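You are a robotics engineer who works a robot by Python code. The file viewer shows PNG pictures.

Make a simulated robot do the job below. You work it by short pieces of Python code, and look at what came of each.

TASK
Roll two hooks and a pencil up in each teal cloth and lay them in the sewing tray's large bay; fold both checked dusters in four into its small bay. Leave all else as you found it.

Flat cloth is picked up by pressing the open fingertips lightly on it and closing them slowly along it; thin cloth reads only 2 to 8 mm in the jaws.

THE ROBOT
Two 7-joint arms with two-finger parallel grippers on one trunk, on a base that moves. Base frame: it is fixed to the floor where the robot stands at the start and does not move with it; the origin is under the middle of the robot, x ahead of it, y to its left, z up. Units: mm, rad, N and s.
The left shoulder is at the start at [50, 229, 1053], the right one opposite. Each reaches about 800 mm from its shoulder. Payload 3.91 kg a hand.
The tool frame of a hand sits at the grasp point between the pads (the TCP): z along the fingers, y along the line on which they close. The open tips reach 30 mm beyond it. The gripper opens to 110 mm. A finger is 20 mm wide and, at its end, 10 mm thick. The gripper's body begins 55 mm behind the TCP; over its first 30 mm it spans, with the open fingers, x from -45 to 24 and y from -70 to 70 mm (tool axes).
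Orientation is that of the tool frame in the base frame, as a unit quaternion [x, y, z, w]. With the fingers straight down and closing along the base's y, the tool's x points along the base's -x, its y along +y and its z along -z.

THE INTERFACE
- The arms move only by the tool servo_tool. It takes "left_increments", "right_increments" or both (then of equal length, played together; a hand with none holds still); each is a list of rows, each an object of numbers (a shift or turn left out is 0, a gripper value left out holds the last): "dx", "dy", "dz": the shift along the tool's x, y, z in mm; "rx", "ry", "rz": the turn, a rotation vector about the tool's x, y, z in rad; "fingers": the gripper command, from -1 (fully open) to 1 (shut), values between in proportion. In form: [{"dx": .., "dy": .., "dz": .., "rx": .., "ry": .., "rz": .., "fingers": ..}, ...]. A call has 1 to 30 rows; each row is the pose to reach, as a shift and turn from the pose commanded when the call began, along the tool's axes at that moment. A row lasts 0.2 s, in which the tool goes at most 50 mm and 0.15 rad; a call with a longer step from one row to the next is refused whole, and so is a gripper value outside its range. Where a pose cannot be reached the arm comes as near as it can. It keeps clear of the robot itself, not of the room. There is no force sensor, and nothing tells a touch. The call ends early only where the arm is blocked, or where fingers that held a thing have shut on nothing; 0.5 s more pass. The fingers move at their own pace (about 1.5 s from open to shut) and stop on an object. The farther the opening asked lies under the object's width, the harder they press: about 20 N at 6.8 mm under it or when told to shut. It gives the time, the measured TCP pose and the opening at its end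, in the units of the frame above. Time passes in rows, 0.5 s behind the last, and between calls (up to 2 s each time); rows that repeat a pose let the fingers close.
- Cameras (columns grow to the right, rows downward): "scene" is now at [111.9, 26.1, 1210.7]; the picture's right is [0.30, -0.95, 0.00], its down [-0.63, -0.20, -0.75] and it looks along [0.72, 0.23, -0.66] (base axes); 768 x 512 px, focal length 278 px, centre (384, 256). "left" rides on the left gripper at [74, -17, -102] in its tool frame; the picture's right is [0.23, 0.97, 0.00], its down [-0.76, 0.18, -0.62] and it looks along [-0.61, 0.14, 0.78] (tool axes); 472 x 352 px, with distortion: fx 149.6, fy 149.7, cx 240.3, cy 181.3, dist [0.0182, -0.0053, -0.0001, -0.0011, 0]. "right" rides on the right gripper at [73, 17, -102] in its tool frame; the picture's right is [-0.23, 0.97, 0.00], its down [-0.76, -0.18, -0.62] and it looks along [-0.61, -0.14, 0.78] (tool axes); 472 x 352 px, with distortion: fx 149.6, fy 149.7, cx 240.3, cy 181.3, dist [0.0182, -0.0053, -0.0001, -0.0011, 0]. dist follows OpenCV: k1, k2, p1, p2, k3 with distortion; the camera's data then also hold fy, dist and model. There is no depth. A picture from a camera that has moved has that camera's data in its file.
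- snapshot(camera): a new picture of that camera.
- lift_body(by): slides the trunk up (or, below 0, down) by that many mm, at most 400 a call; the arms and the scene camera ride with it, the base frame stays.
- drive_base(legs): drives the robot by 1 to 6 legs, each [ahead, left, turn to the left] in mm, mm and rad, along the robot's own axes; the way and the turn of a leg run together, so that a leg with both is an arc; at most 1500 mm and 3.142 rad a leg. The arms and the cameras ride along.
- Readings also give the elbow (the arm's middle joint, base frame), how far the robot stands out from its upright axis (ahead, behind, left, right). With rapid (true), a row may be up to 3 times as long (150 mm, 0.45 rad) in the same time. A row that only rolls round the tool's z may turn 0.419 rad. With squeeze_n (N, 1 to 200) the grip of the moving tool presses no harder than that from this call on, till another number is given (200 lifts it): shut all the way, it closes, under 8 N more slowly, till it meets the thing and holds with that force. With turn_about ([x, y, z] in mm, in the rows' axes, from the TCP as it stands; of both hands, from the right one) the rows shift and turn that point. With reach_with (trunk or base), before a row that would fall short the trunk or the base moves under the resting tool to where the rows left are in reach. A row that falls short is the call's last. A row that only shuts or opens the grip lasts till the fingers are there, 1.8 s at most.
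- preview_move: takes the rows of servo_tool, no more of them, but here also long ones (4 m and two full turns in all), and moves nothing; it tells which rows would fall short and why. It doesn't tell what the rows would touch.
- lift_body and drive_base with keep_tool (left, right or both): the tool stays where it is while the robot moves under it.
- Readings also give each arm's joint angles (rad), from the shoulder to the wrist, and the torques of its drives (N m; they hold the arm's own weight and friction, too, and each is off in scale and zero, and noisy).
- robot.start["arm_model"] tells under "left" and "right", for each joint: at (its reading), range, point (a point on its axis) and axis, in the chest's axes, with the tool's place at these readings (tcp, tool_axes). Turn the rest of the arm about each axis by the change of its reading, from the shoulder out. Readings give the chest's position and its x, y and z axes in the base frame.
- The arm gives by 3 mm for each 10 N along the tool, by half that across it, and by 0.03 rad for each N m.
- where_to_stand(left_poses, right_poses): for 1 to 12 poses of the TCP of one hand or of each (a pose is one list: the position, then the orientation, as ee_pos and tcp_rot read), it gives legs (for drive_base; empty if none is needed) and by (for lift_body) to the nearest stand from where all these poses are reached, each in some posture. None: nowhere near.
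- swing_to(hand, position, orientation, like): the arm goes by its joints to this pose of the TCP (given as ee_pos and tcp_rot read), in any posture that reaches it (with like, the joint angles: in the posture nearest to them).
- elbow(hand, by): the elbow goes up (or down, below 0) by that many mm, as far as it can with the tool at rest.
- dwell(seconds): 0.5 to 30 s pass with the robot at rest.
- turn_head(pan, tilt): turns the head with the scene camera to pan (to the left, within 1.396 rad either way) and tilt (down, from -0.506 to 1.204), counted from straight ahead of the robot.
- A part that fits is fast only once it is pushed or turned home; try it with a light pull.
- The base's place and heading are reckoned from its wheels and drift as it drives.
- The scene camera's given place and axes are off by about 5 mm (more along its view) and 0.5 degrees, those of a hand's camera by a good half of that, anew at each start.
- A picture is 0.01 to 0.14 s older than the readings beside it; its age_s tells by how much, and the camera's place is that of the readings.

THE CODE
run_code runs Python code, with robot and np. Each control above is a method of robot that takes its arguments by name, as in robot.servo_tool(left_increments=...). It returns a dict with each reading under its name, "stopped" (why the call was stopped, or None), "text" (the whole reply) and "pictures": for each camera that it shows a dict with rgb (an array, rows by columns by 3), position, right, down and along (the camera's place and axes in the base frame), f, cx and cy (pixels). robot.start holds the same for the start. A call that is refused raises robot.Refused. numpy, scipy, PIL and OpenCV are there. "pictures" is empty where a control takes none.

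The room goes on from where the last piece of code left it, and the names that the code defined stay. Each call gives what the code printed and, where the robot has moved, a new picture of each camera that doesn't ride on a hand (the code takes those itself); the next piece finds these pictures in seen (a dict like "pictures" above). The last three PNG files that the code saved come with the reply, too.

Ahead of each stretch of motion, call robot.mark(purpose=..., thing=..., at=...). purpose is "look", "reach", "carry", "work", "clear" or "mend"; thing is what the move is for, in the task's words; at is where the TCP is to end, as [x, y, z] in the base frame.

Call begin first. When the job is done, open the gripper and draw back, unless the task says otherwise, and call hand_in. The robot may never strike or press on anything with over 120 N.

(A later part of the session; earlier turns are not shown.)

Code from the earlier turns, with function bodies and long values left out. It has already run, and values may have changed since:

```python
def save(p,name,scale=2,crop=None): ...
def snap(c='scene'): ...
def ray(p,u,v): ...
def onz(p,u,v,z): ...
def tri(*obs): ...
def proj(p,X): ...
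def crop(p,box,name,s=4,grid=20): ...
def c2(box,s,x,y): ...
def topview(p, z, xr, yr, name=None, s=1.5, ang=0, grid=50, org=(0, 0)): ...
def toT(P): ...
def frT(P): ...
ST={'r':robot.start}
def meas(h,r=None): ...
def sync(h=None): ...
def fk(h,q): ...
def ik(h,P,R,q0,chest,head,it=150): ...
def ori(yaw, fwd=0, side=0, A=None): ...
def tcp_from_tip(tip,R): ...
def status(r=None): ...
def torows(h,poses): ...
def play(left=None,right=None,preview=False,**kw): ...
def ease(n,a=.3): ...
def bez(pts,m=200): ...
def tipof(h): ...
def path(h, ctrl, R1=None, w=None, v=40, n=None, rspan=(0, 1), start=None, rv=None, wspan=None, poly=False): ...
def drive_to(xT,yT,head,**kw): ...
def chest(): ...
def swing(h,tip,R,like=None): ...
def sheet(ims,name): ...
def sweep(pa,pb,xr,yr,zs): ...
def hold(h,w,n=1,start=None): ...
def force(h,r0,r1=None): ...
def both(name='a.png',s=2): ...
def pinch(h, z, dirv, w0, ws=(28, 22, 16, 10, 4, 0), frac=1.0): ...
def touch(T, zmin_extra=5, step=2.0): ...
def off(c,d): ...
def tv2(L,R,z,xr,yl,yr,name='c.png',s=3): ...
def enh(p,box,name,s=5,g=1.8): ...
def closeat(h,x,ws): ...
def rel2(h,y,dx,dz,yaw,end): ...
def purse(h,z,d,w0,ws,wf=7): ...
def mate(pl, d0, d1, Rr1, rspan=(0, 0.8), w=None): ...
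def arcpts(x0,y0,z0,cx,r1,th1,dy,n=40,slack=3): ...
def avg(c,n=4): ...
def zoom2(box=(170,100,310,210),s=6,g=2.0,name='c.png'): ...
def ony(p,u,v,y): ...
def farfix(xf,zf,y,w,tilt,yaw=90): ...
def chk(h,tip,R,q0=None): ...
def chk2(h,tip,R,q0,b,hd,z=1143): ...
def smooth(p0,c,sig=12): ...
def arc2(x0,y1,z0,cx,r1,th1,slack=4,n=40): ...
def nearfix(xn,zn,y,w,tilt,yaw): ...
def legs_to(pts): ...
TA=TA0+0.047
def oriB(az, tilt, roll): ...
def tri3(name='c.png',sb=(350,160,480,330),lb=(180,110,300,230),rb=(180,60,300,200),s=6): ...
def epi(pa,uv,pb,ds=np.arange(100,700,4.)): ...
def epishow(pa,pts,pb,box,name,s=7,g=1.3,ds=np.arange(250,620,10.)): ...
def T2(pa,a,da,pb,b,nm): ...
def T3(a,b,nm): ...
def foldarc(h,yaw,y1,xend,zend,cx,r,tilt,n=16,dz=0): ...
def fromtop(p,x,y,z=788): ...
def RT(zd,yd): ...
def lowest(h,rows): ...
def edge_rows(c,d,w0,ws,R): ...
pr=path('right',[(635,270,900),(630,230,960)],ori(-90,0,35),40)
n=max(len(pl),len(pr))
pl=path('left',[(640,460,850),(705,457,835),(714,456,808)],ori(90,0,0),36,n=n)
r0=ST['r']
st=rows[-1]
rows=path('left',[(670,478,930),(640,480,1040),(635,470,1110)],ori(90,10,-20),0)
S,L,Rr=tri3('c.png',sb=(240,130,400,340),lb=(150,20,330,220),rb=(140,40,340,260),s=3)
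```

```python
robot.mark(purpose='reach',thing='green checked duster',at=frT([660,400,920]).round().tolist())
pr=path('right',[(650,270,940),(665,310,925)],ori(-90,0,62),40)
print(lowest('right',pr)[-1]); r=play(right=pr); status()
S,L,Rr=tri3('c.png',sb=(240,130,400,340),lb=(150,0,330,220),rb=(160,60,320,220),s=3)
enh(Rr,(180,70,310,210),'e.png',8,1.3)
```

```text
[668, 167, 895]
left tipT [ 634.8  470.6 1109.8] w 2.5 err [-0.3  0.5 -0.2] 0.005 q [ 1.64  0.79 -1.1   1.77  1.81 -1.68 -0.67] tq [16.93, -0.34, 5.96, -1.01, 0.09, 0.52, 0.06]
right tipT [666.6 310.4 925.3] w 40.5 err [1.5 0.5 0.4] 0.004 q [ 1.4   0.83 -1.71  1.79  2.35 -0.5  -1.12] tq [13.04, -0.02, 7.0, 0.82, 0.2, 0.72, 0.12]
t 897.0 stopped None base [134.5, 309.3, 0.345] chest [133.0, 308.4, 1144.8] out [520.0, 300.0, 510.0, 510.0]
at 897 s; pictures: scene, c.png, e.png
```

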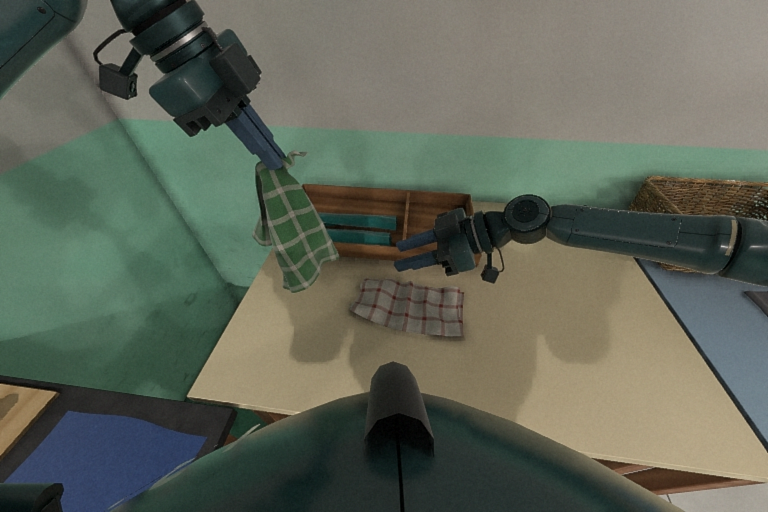

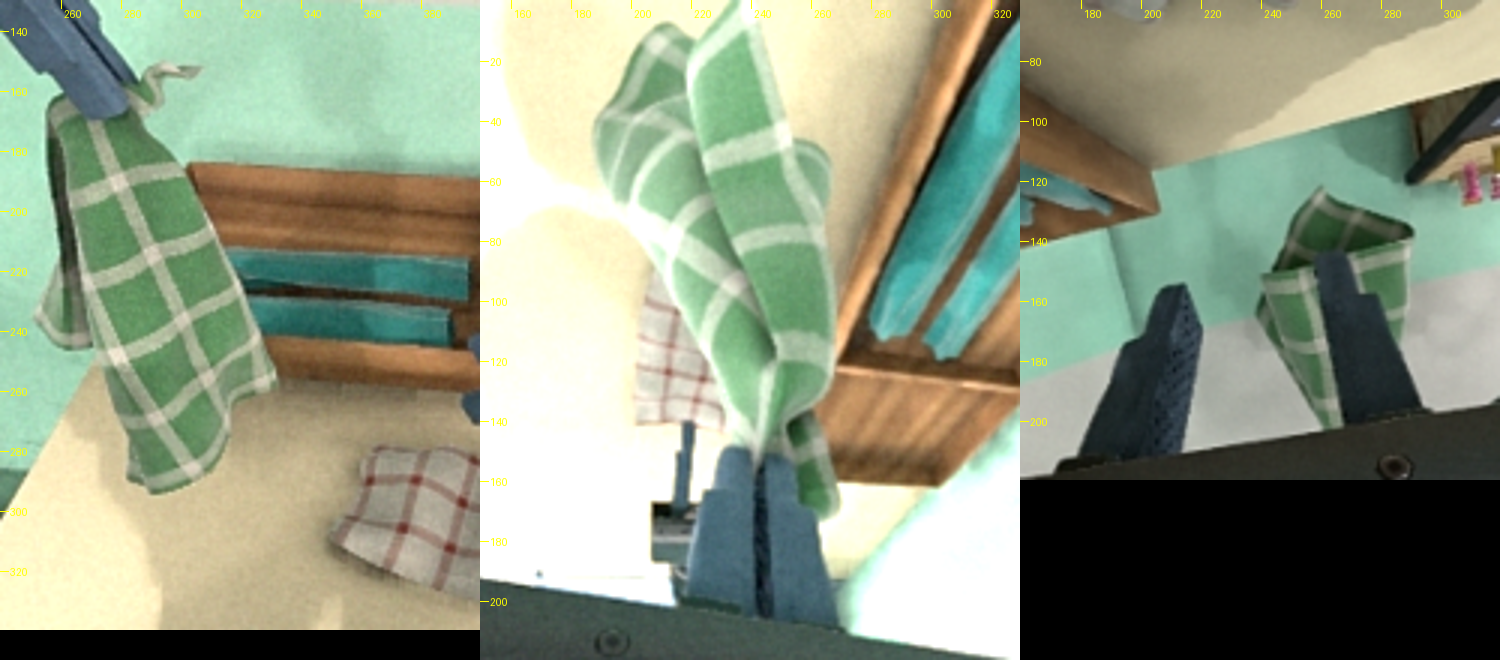

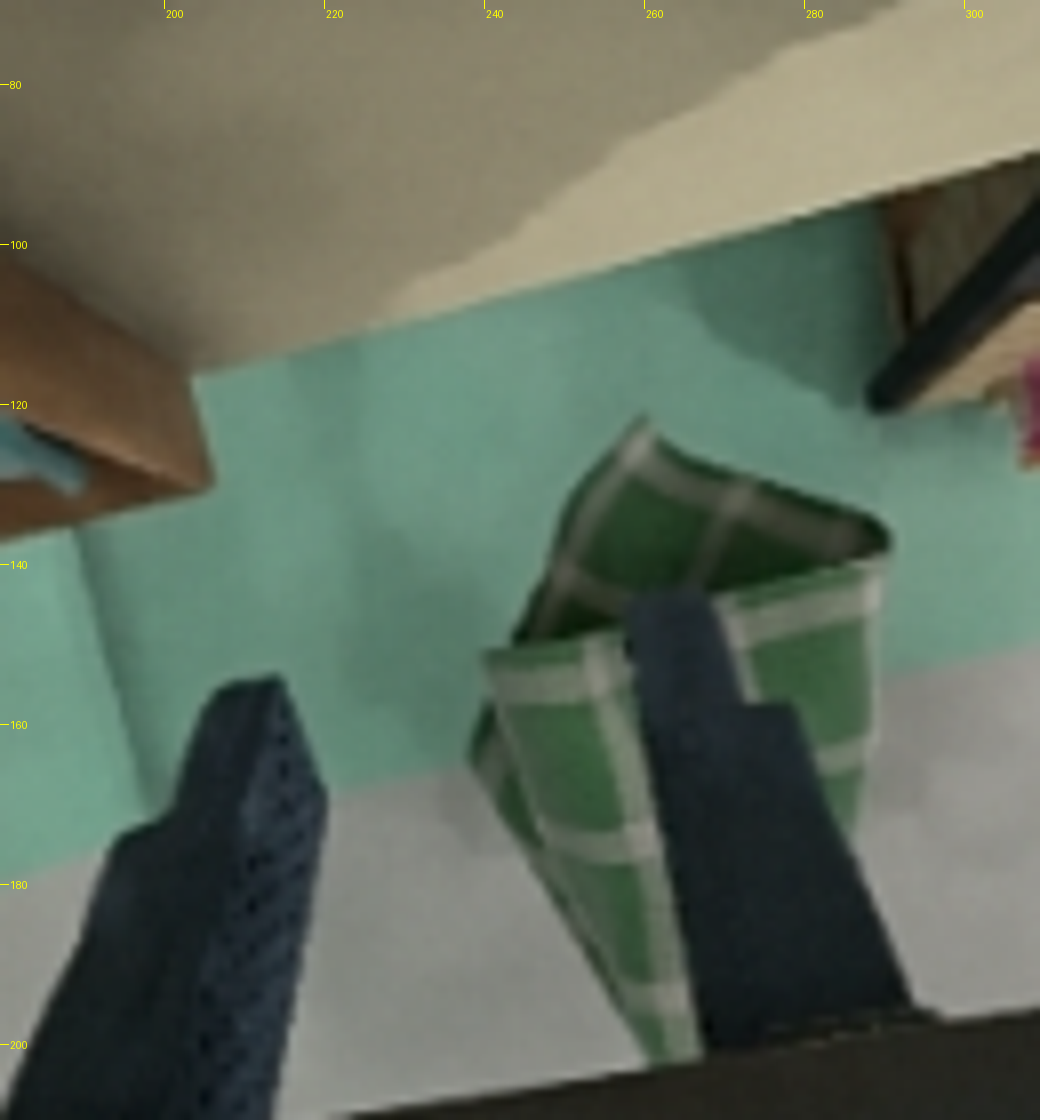

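```python
S=avg('scene',4); Rr=avg('right',4)
enh(S,(270,190,360,300),'a.png',9,1.4); enh(Rr,(220,110,310,210),'b.png',9,1.5)
```

```text
at 900 s; pictures: a.png, b.png
```

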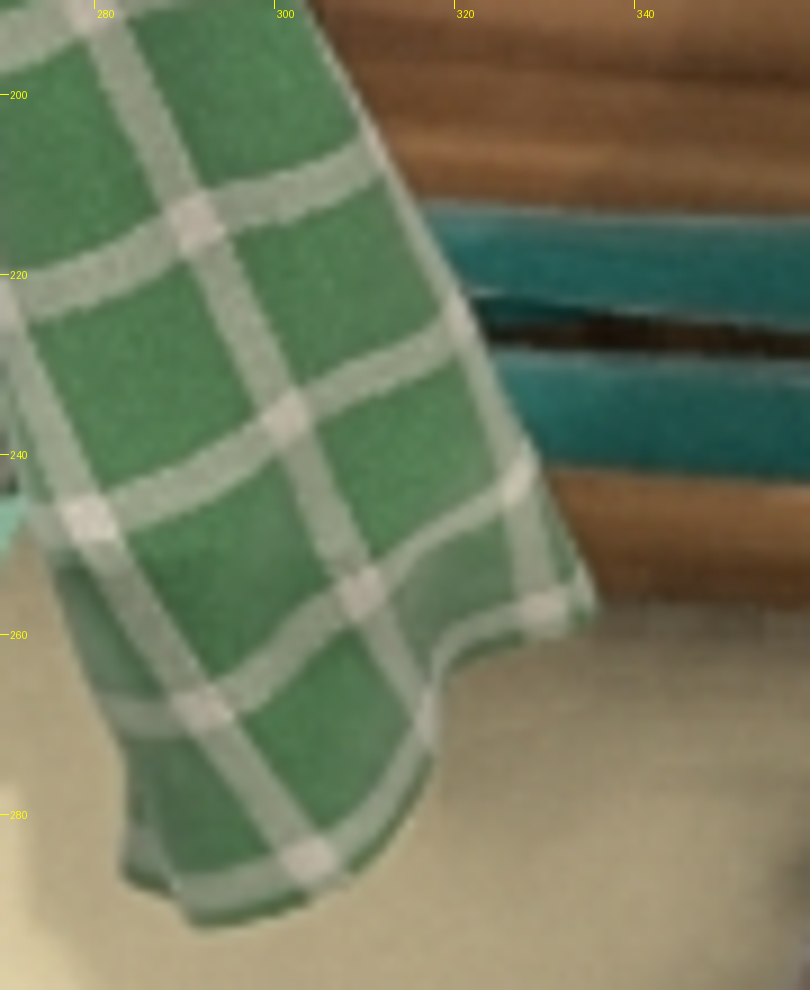

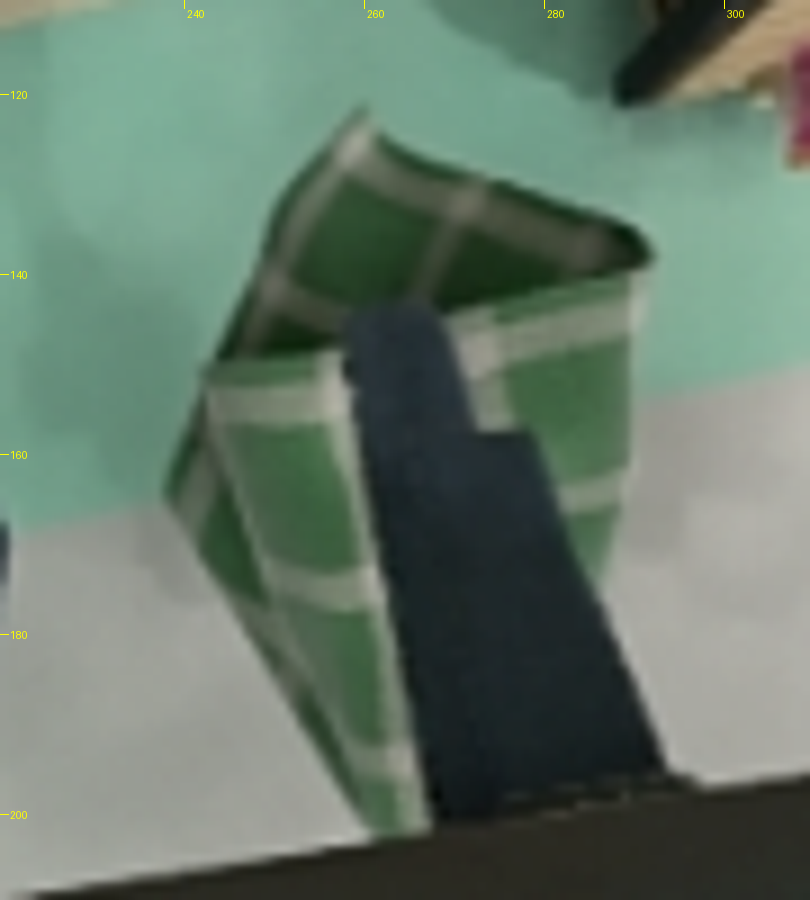

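```python
def tSR(s,rr): 
    X,e=tri((S,s[0]-2.8,s[1]+1.1),(Rr,*rr)); return toT(X).round().tolist(),round(e[0],1)
def tSL(s,l): 
    X,e=tri((S,s[0]-1.8,s[1]+3.5),(L,*l)); return toT(X).round().tolist(),round(e[0],1)
for nm,s,rr in [('corner',(335.5,256),(242,151)),('m1',(330,257.5),(257,153)),('m2',(317,269),(273,149)),('m3',(304,285),(289,144)),('m1b',(327,243),(261,175)),('low',(283,287),(260,122))]:
    print(nm,*tSR(s,rr))
epishow(Rr,[(242,151),(250,174),(258,194)],S,(270,180,360,300),'a.png',s=8,ds=np.arange(200.,330,10))
```

```text
corner [671.0, 430.0, 912.0] 4.9
m1 [649.0, 434.0, 924.0] 0.4
m2 [619.0, 449.0, 923.0] 0.1
m3 [586.0, 463.0, 919.0] 1.4
m1b [648.0, 433.0, 964.0] 1.7
low [627.0, 535.0, 853.0] 3.8
at 900 s; pictures: a.png
```

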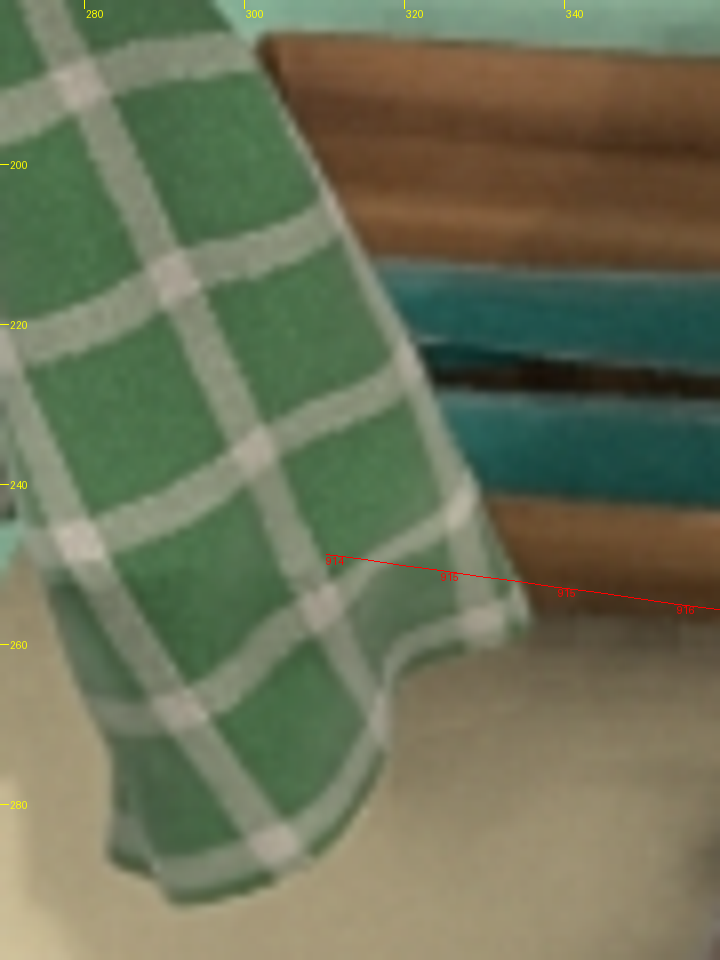

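```python
robot.mark(purpose='work',thing='green checked duster',at=frT([665,472,1135]).round().tolist())
pl=path('left',[(665,470,1108)],ori(-5,-10,-10),0,n=20)
pr=path('right',[(635,325,925)],ori(-90,0,68),44,n=20)
print(play(left=pl,right=pr,preview=True)['text'])
r=play(left=pl,right=pr); status()
r=robot.dwell(seconds=2); ST['r']=r
S=avg('scene',3); Rr=avg('right',3)
enh(S,(250,170,370,310),'a.png',7,1.4); enh(Rr,(190,90,310,210),'b.png',8,1.5)
```

```text
every row is in reach
every row is in reach
left tipT [ 665.1  470.5 1107.9] w 2.5 err [ 0.1  0.5 -0.1] 0.003 q [ 1.88  0.51 -1.49  1.26  2.02 -1.89 -2.46] tq [19.72, -0.33, 6.11, -0.49, 0.1, 0.14, 0.04]
right tipT [636.  325.  925.7] w 44.5 err [1.  0.  0.6] 0.004 q [ 1.27  0.85 -1.64  1.88  2.38 -0.4  -1.2 ] tq [11.21, 0.71, 7.08, 1.7, 0.39, 0.49, 0.01]
t 904.7 stopped None base [134.5, 309.3, 0.345] chest [133.1, 308.6, 1143.2] out [620.0, 300.0, 430.0, 510.0]
at 907 s; pictures: scene, a.png, b.png
```

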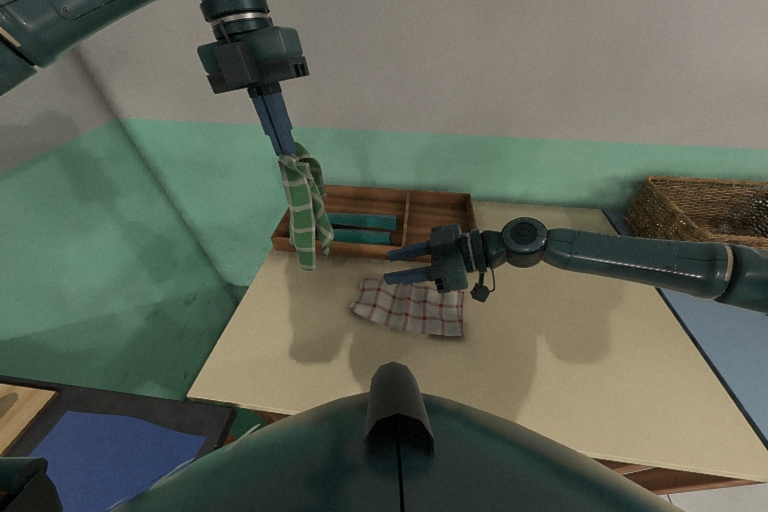

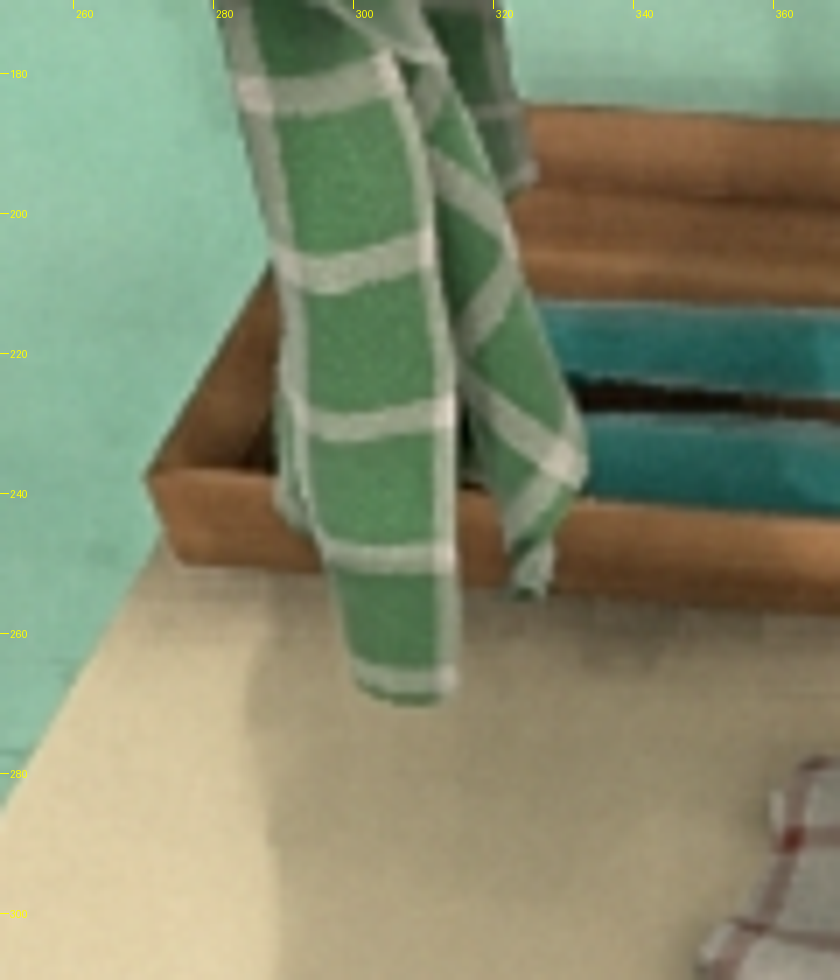

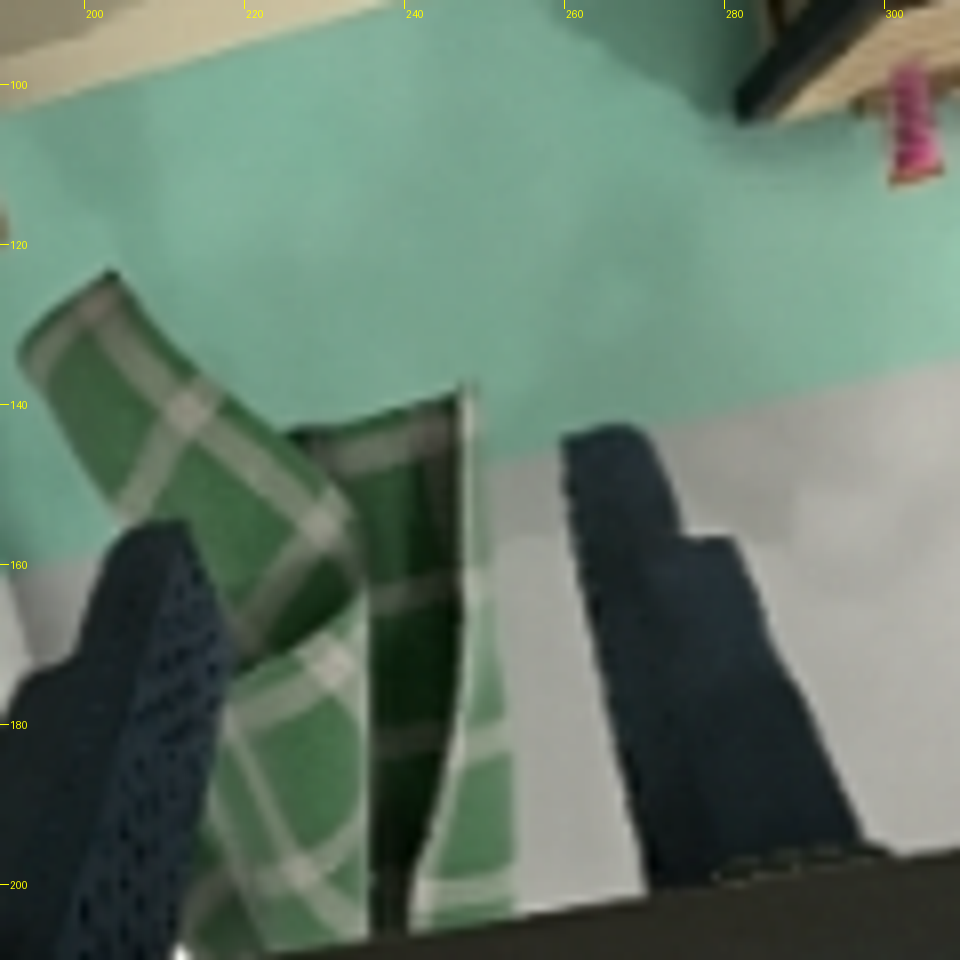

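```python
S=avg('scene',4); Rr=avg('right',4)
for nm,s,rr in [('corner',(314.3,269.5),(247.5,137)),('e1',(313,266.5),(247.5,141)),('e2',(313,249),(248,162)),('e3',(312.5,228),(246.5,182)),('e4',(310.5,205),(242,201))]:
    print(nm,*tSR(s,rr))
enh(S,(250,170,370,310),'a.png',7,1.4); enh(Rr,(190,90,310,210),'b.png',8,1.5)
```

```text
corner [630.0, 460.0, 907.0] 0.8
e1 [631.0, 462.0, 914.0] 1.0
e2 [638.0, 457.0, 952.0] 0.4
e3 [649.0, 454.0, 990.0] 0.4
e4 [665.0, 454.0, 1027.0] 1.1
at 907 s; pictures: a.png, b.png
```

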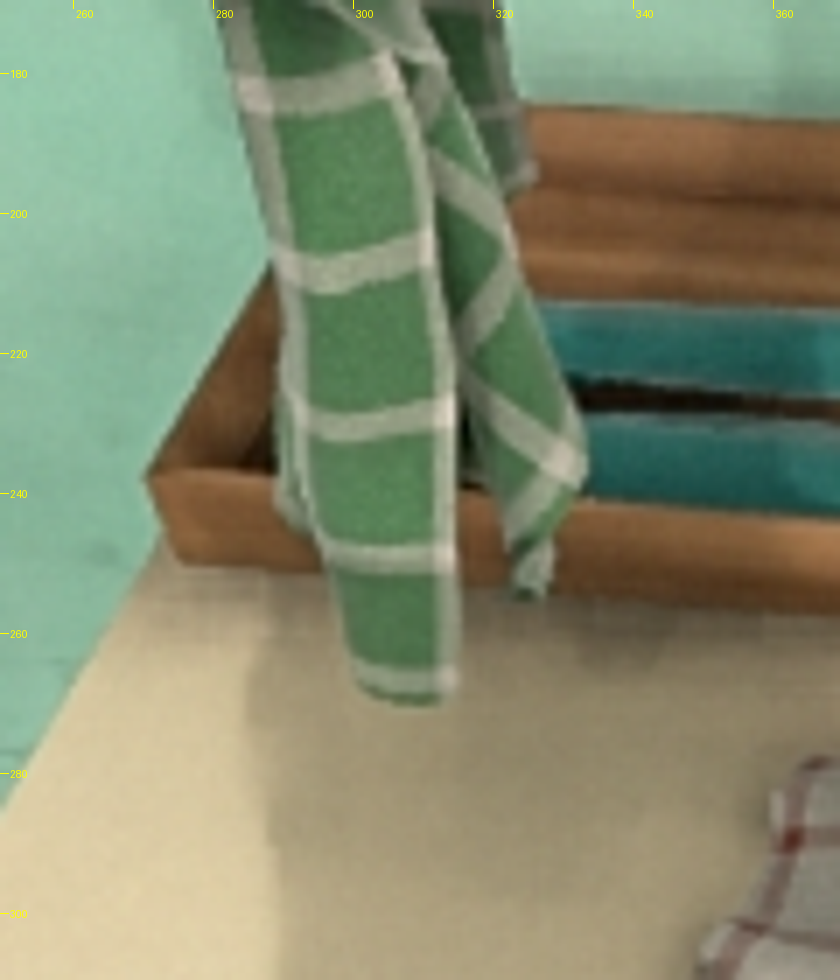

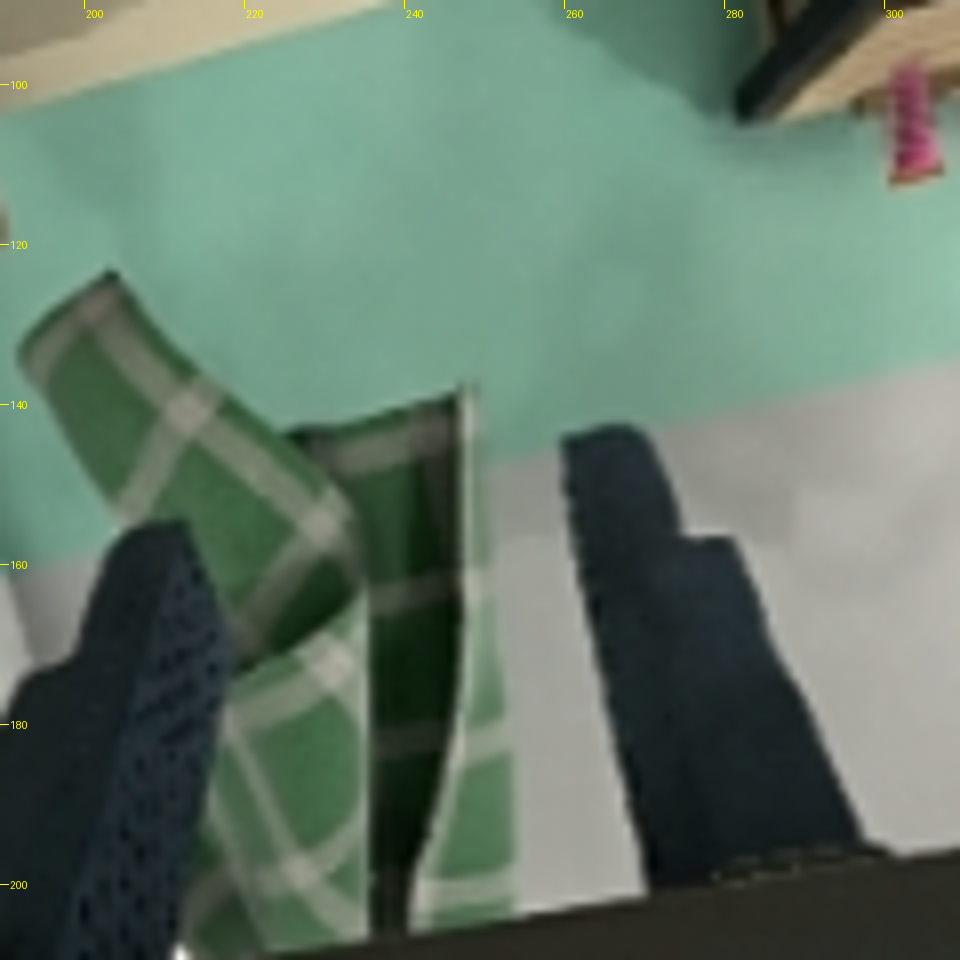

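```python
Rg=RT((0,0.99,0.14),(-0.98,0,0.19))
robot.mark(purpose='reach',thing='green checked duster',at=frT([633,450,972]).round().tolist())
pr=path('right',[(634,385,955),(633,435,968)],Rg,32,n=10)
pl=path('left',[(665,470,1158)],None,0,n=10)
print(lowest('right',pr)[-3:])
print(play(left=pl,right=pr,preview=True)['text'])
```

```text
[[621, 277, 860], [619, 291, 856], [618, 298, 855]]
every row is in reach
every row is in reach
at 907 s; pictures: scene
```

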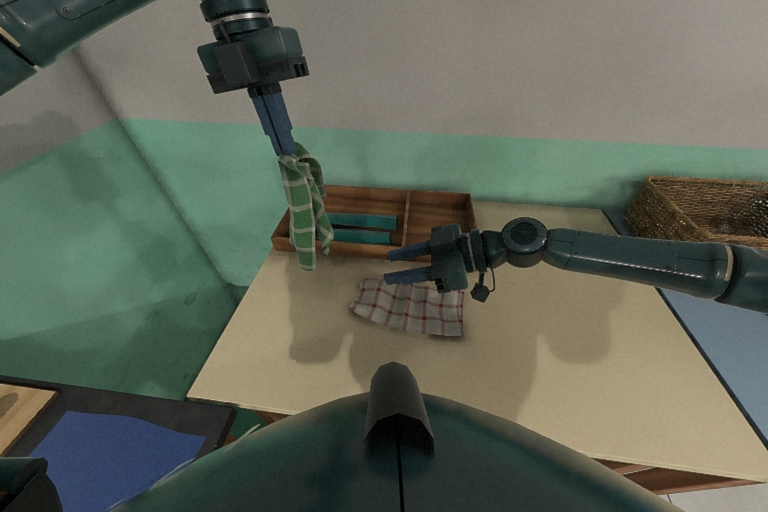

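```python
r=play(left=pl,right=pr); status()
S=avg('scene',3); Rr=avg('right',3)
enh(S,(250,150,370,290),'a.png',7,1.4); enh(Rr,(190,90,310,210),'b.png',8,1.5)
```

```text
left tipT [ 665.   470.9 1158. ] w 2.5 err [-0.  1.  0.] 0.004 q [ 1.99  0.46 -1.53  1.14  2.1  -1.96 -2.49] tq [19.96, -1.25, 5.2, -1.26, 0.18, 0.05, -0.03]
right tipT [634.2 434.3 968.6] w 32.5 err [ 1.3 -0.7  0.5] 0.004 q [ 0.66  0.42 -1.01  1.64  2.45 -0.52 -1.43] tq [10.71, -1.33, 4.71, 4.96, 0.35, 0.37, 0.01]
t 909.1 stopped None base [134.5, 309.3, 0.345] chest [132.9, 308.7, 1143.4] out [620.0, 300.0, 410.0, 410.0]
at 909 s; pictures: scene, a.png, b.png
```

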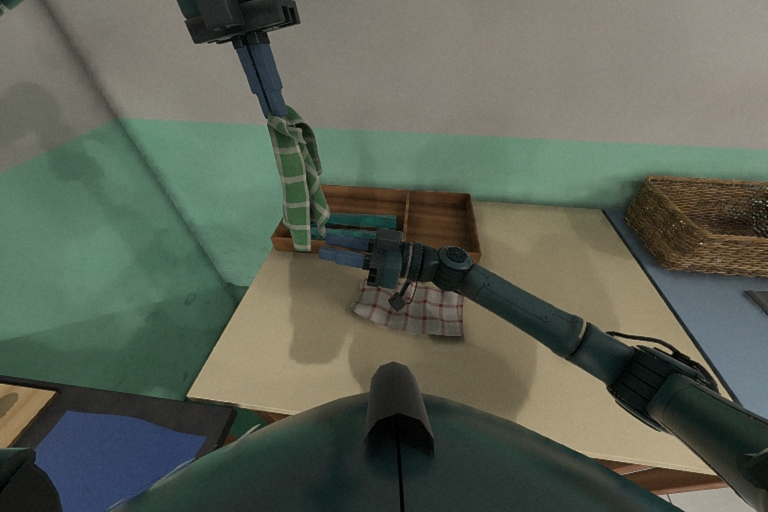

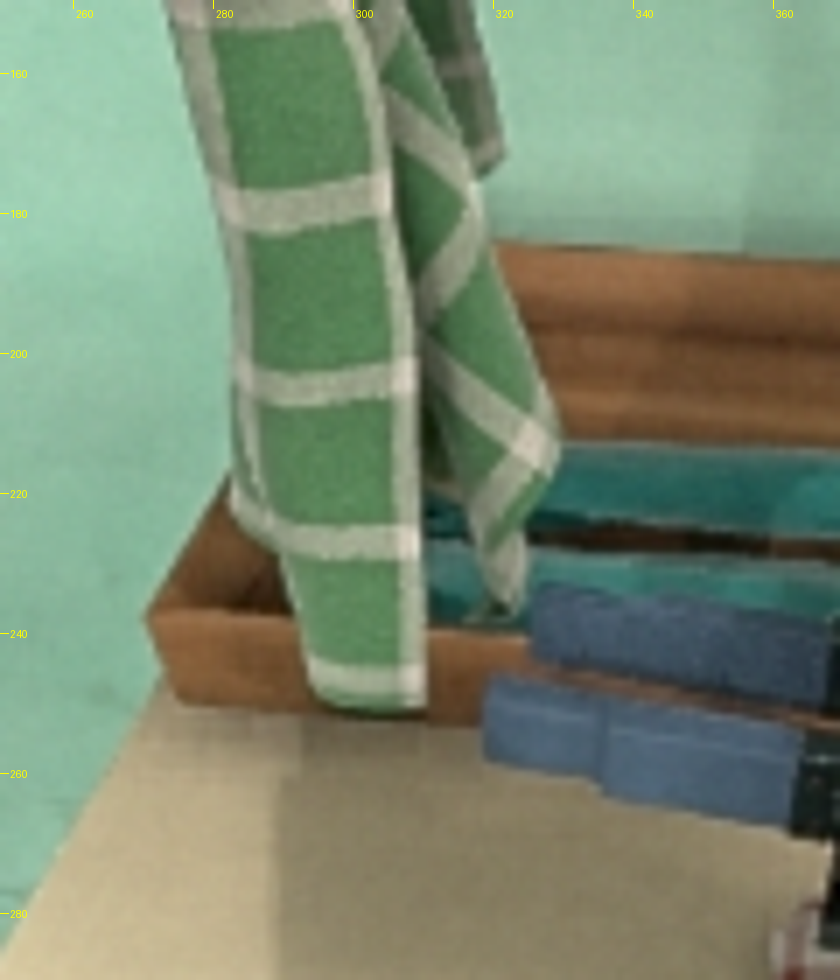

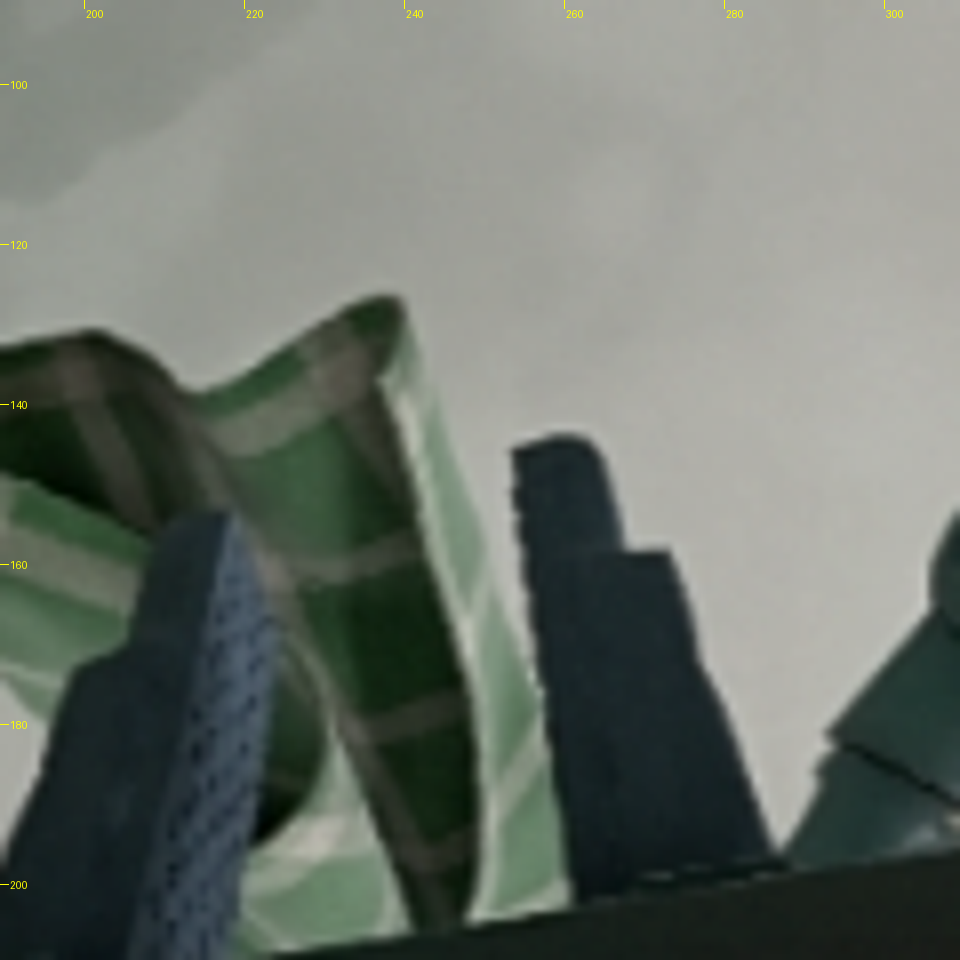

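```python
for nm,s,rr in [('corner',(310.3,251),(236.3,136.5)),('e2',(309.5,227),(246,168)),('e3',(308.8,203),(249.5,193))]:
    print(nm,*tSR(s,rr))
print(toT(ST['r']['right_elbow']).round(),toT(ST['r']['left_elbow']).round())
tp,Rm=tipof('right') if isinstance(tipof('right'),tuple) else (tipof('right'),None)
print(tp)
p,Rm=meas('right')
for sy in (-1,1):
    X=p+Rm.apply([10,sy*26,30]); print(np.round(proj(S,X),1))
```

```text
corner [631.0, 458.0, 956.0] 1.8
e2 [640.0, 454.0, 1000.0] 0.7
e3 [651.0, 450.0, 1041.0] 0.6
[474. -37. 921.] [ 464.  655. 1261.]
[633. 435. 968.]
[[324.4 242.6]]
[[316.  259.5]]
at 909 s; pictures: none, as the robot has not moved
```

```python
pr=path('right',[(633,477,974)],None,30,n=4)
r=play(right=pr)
S=avg('scene',2); Rr=avg('right',2)
enh(S,(260,180,360,290),'a.png',7,1.4); enh(Rr,(190,100,300,210),'b.png',7,1.5)
status()
```

```text
left tipT [ 665.   471.  1157.7] w 2.5 err [ 0.   1.1 -0.3] 0.004 q [ 1.99  0.46 -1.53  1.14  2.1  -1.96 -2.49] tq [19.78, -0.72, 5.35, -1.44, 0.14, 0.05, 0.04]
right tipT [634.  477.2 973.7] w 29.5 err [ 1.1  0.2 -0.4] 0.004 q [ 0.71  0.31 -1.04  1.56  2.4  -0.47 -1.4 ] tq [12.35, -1.7, 4.89, 4.69, 0.33, 0.41, 0.11]
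t 910.1 stopped None base [134.5, 309.3, 0.345] chest [132.9, 308.7, 1143.3] out [620.0, 300.0, 410.0, 380.0]
at 910 s; pictures: scene, a.png, b.png
```

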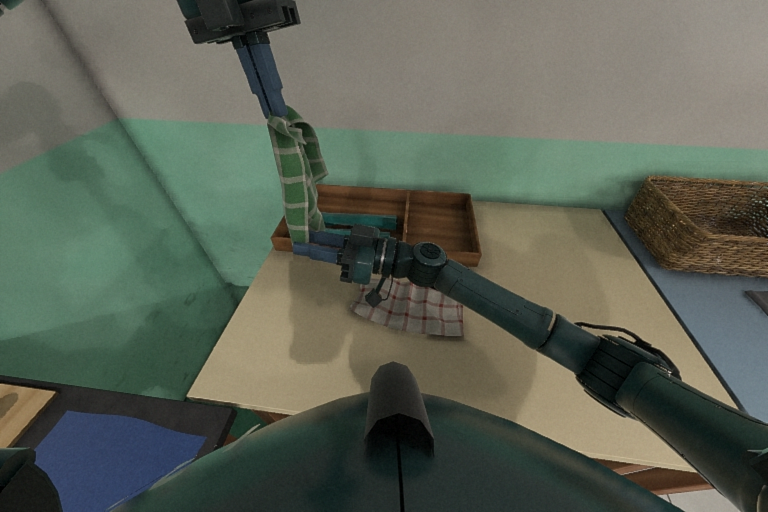

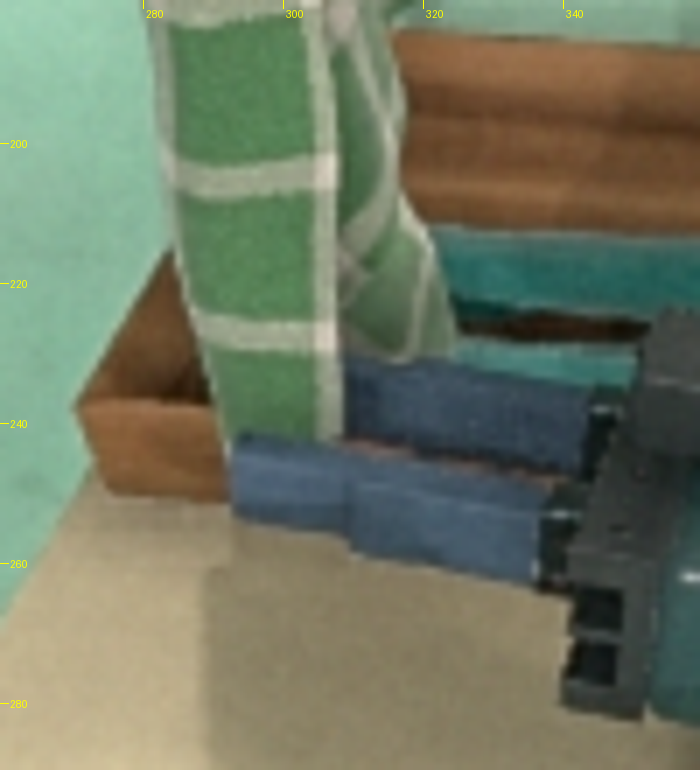

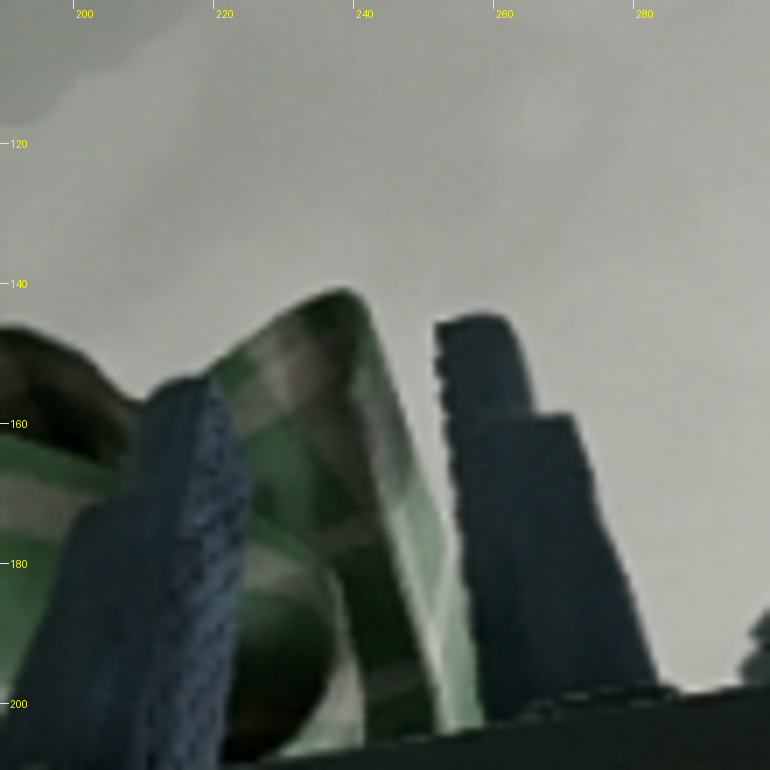

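```python
r=play(right=hold('right',0,1)); status()
S=avg('scene',2); Rr=avg('right',2)
enh(S,(260,180,360,290),'a.png',7,1.4); enh(Rr,(190,100,300,210),'b.png',7,1.5)
```

```text
left tipT [ 665.   470.9 1157.8] w 2.5 err [-0.   1.  -0.2] 0.004 q [ 1.99  0.46 -1.53  1.14  2.1  -1.96 -2.49] tq [20.11, -1.09, 5.43, -1.72, 0.23, 0.0, 0.01]
right tipT [634.1 476.6 974.7] w 2.0 err [ 1.2 -0.4  0.6] 0.004 q [ 0.71  0.31 -1.05  1.56  2.4  -0.47 -1.39] tq [11.85, -2.13, 5.62, 5.06, 0.41, 0.28, 0.04]
t 911.0 stopped None base [134.5, 309.3, 0.345] chest [132.9, 308.6, 1143.3] out [620.0, 300.0, 410.0, 380.0]
at 912 s; pictures: scene, a.png, b.png
```

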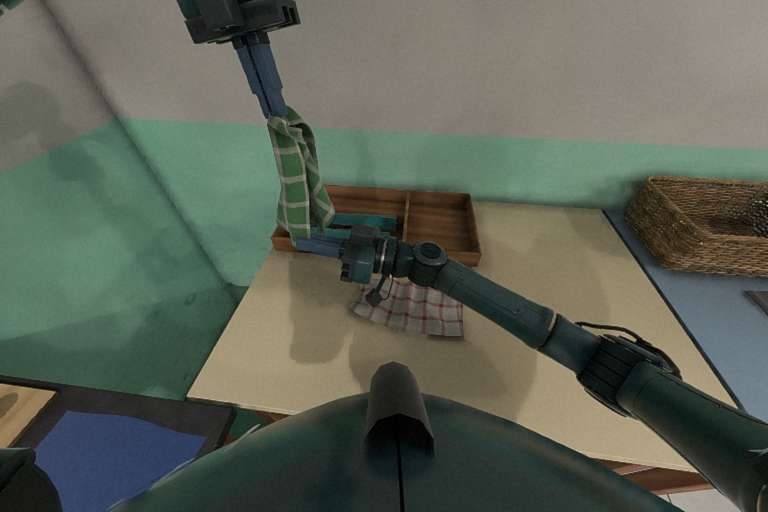

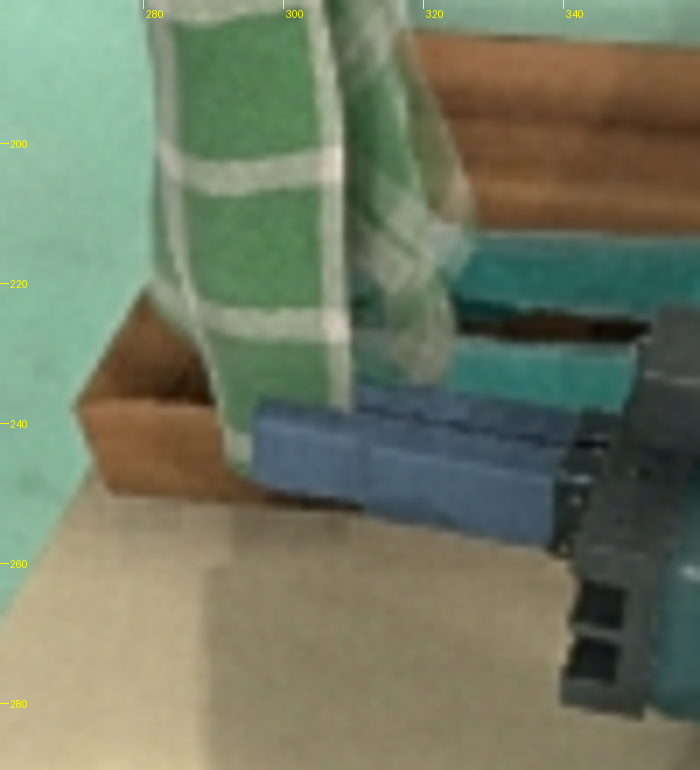

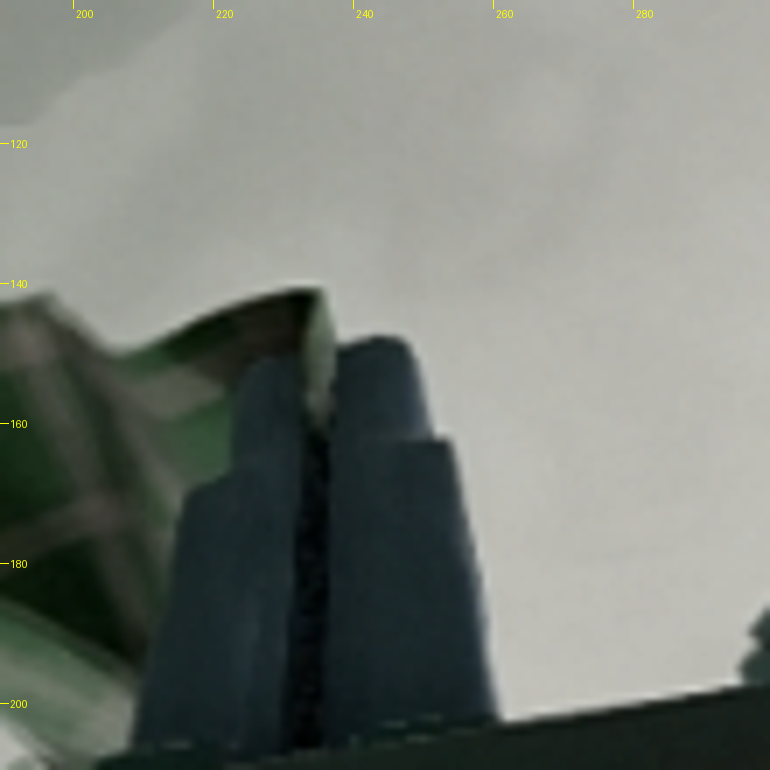

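```python
robot.mark(purpose='work',thing='green checked duster',at=frT([630,440,1130]).round().tolist())
pr=path('right',[(632,440,1020),(630,440,1105)],ori(-90,5,15),0)
n=len(pr)
pl=path('left',[(660,550,1110),(645,575,1010)],ori(35,0,-40),0,n=n)
def tips(rows): return np.array([toT(p+30*R.as_matrix()[:,2]) for p,R,w in rows])
print(n,np.linalg.norm(tips(pl)-tips(pr),axis=1).round())
print(play(left=pl,right=pr,preview=True)['text'])
```

```text
13 [181. 170. 155. 138. 123. 113. 109. 112. 121. 135. 149. 160. 166.]
every row is in reach
every row is in reach
at 912 s; pictures: scene
```

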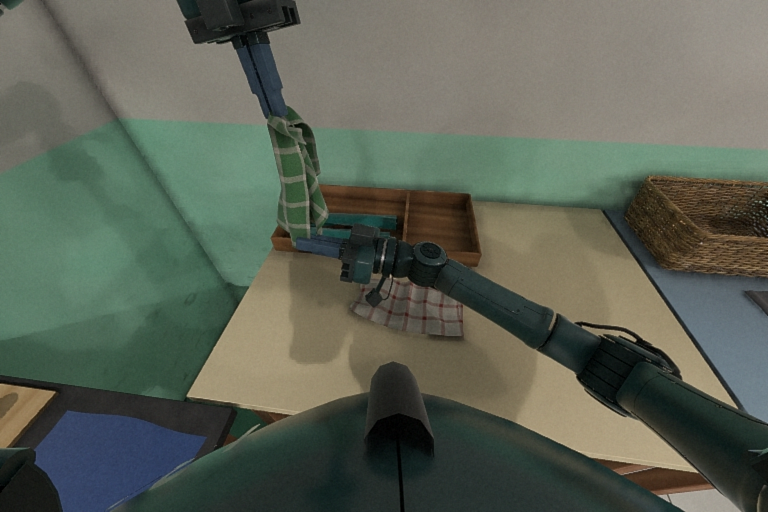

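```python
pl=path('left',[(660,570,1120),(645,575,1010)],ori(35,0,-40),0,n=n)
print(np.linalg.norm(tips(pl)-tips(pr),axis=1).round())
pl+=hold('left',40,1,start=pl[-1]); pr+=hold('right',0,1,start=pr[-1])
p2=path('left',[(640,615,1000),(630,660,940)],ori(90,0,-58),40,start=pl[-1])
pl+=p2; pr+=hold('right',0,len(p2),start=pr[-1])
r=play(left=pl,right=pr); status()
r=robot.dwell(seconds=2); ST['r']=r
S=avg('scene',3); L=avg('left',3)
enh(S,(220,140,370,320),'a.png',6,1.4); enh(L,(170,70,310,210),'b.png',7,1.3)
```

```text
[182. 172. 159. 145. 133. 124. 120. 121. 128. 139. 151. 161. 166.]
left tipT [629.8 661.  939.5] w 40.5 err [-0.1  1.  -0.6] 0.005 q [ 1.41  1.1  -1.62  1.09  2.59 -1.57 -1.81] tq [16.72, 1.17, 5.17, -0.22, 0.55, -0.32, 0.08]
right tipT [ 630.5  439.4 1105.2] w 2.0 err [ 0.5 -0.8  0.1] 0.008 q [ 2.32 -0.02 -2.    1.34  2.42 -1.13 -0.34] tq [12.8, 3.57, 4.13, -4.81, -0.12, 0.58, 0.08]
t 919.2 stopped None base [134.5, 309.3, 0.345] chest [132.9, 308.7, 1143.6] out [550.0, 300.0, 570.0, 300.0]
at 922 s; pictures: scene, a.png, b.png
```

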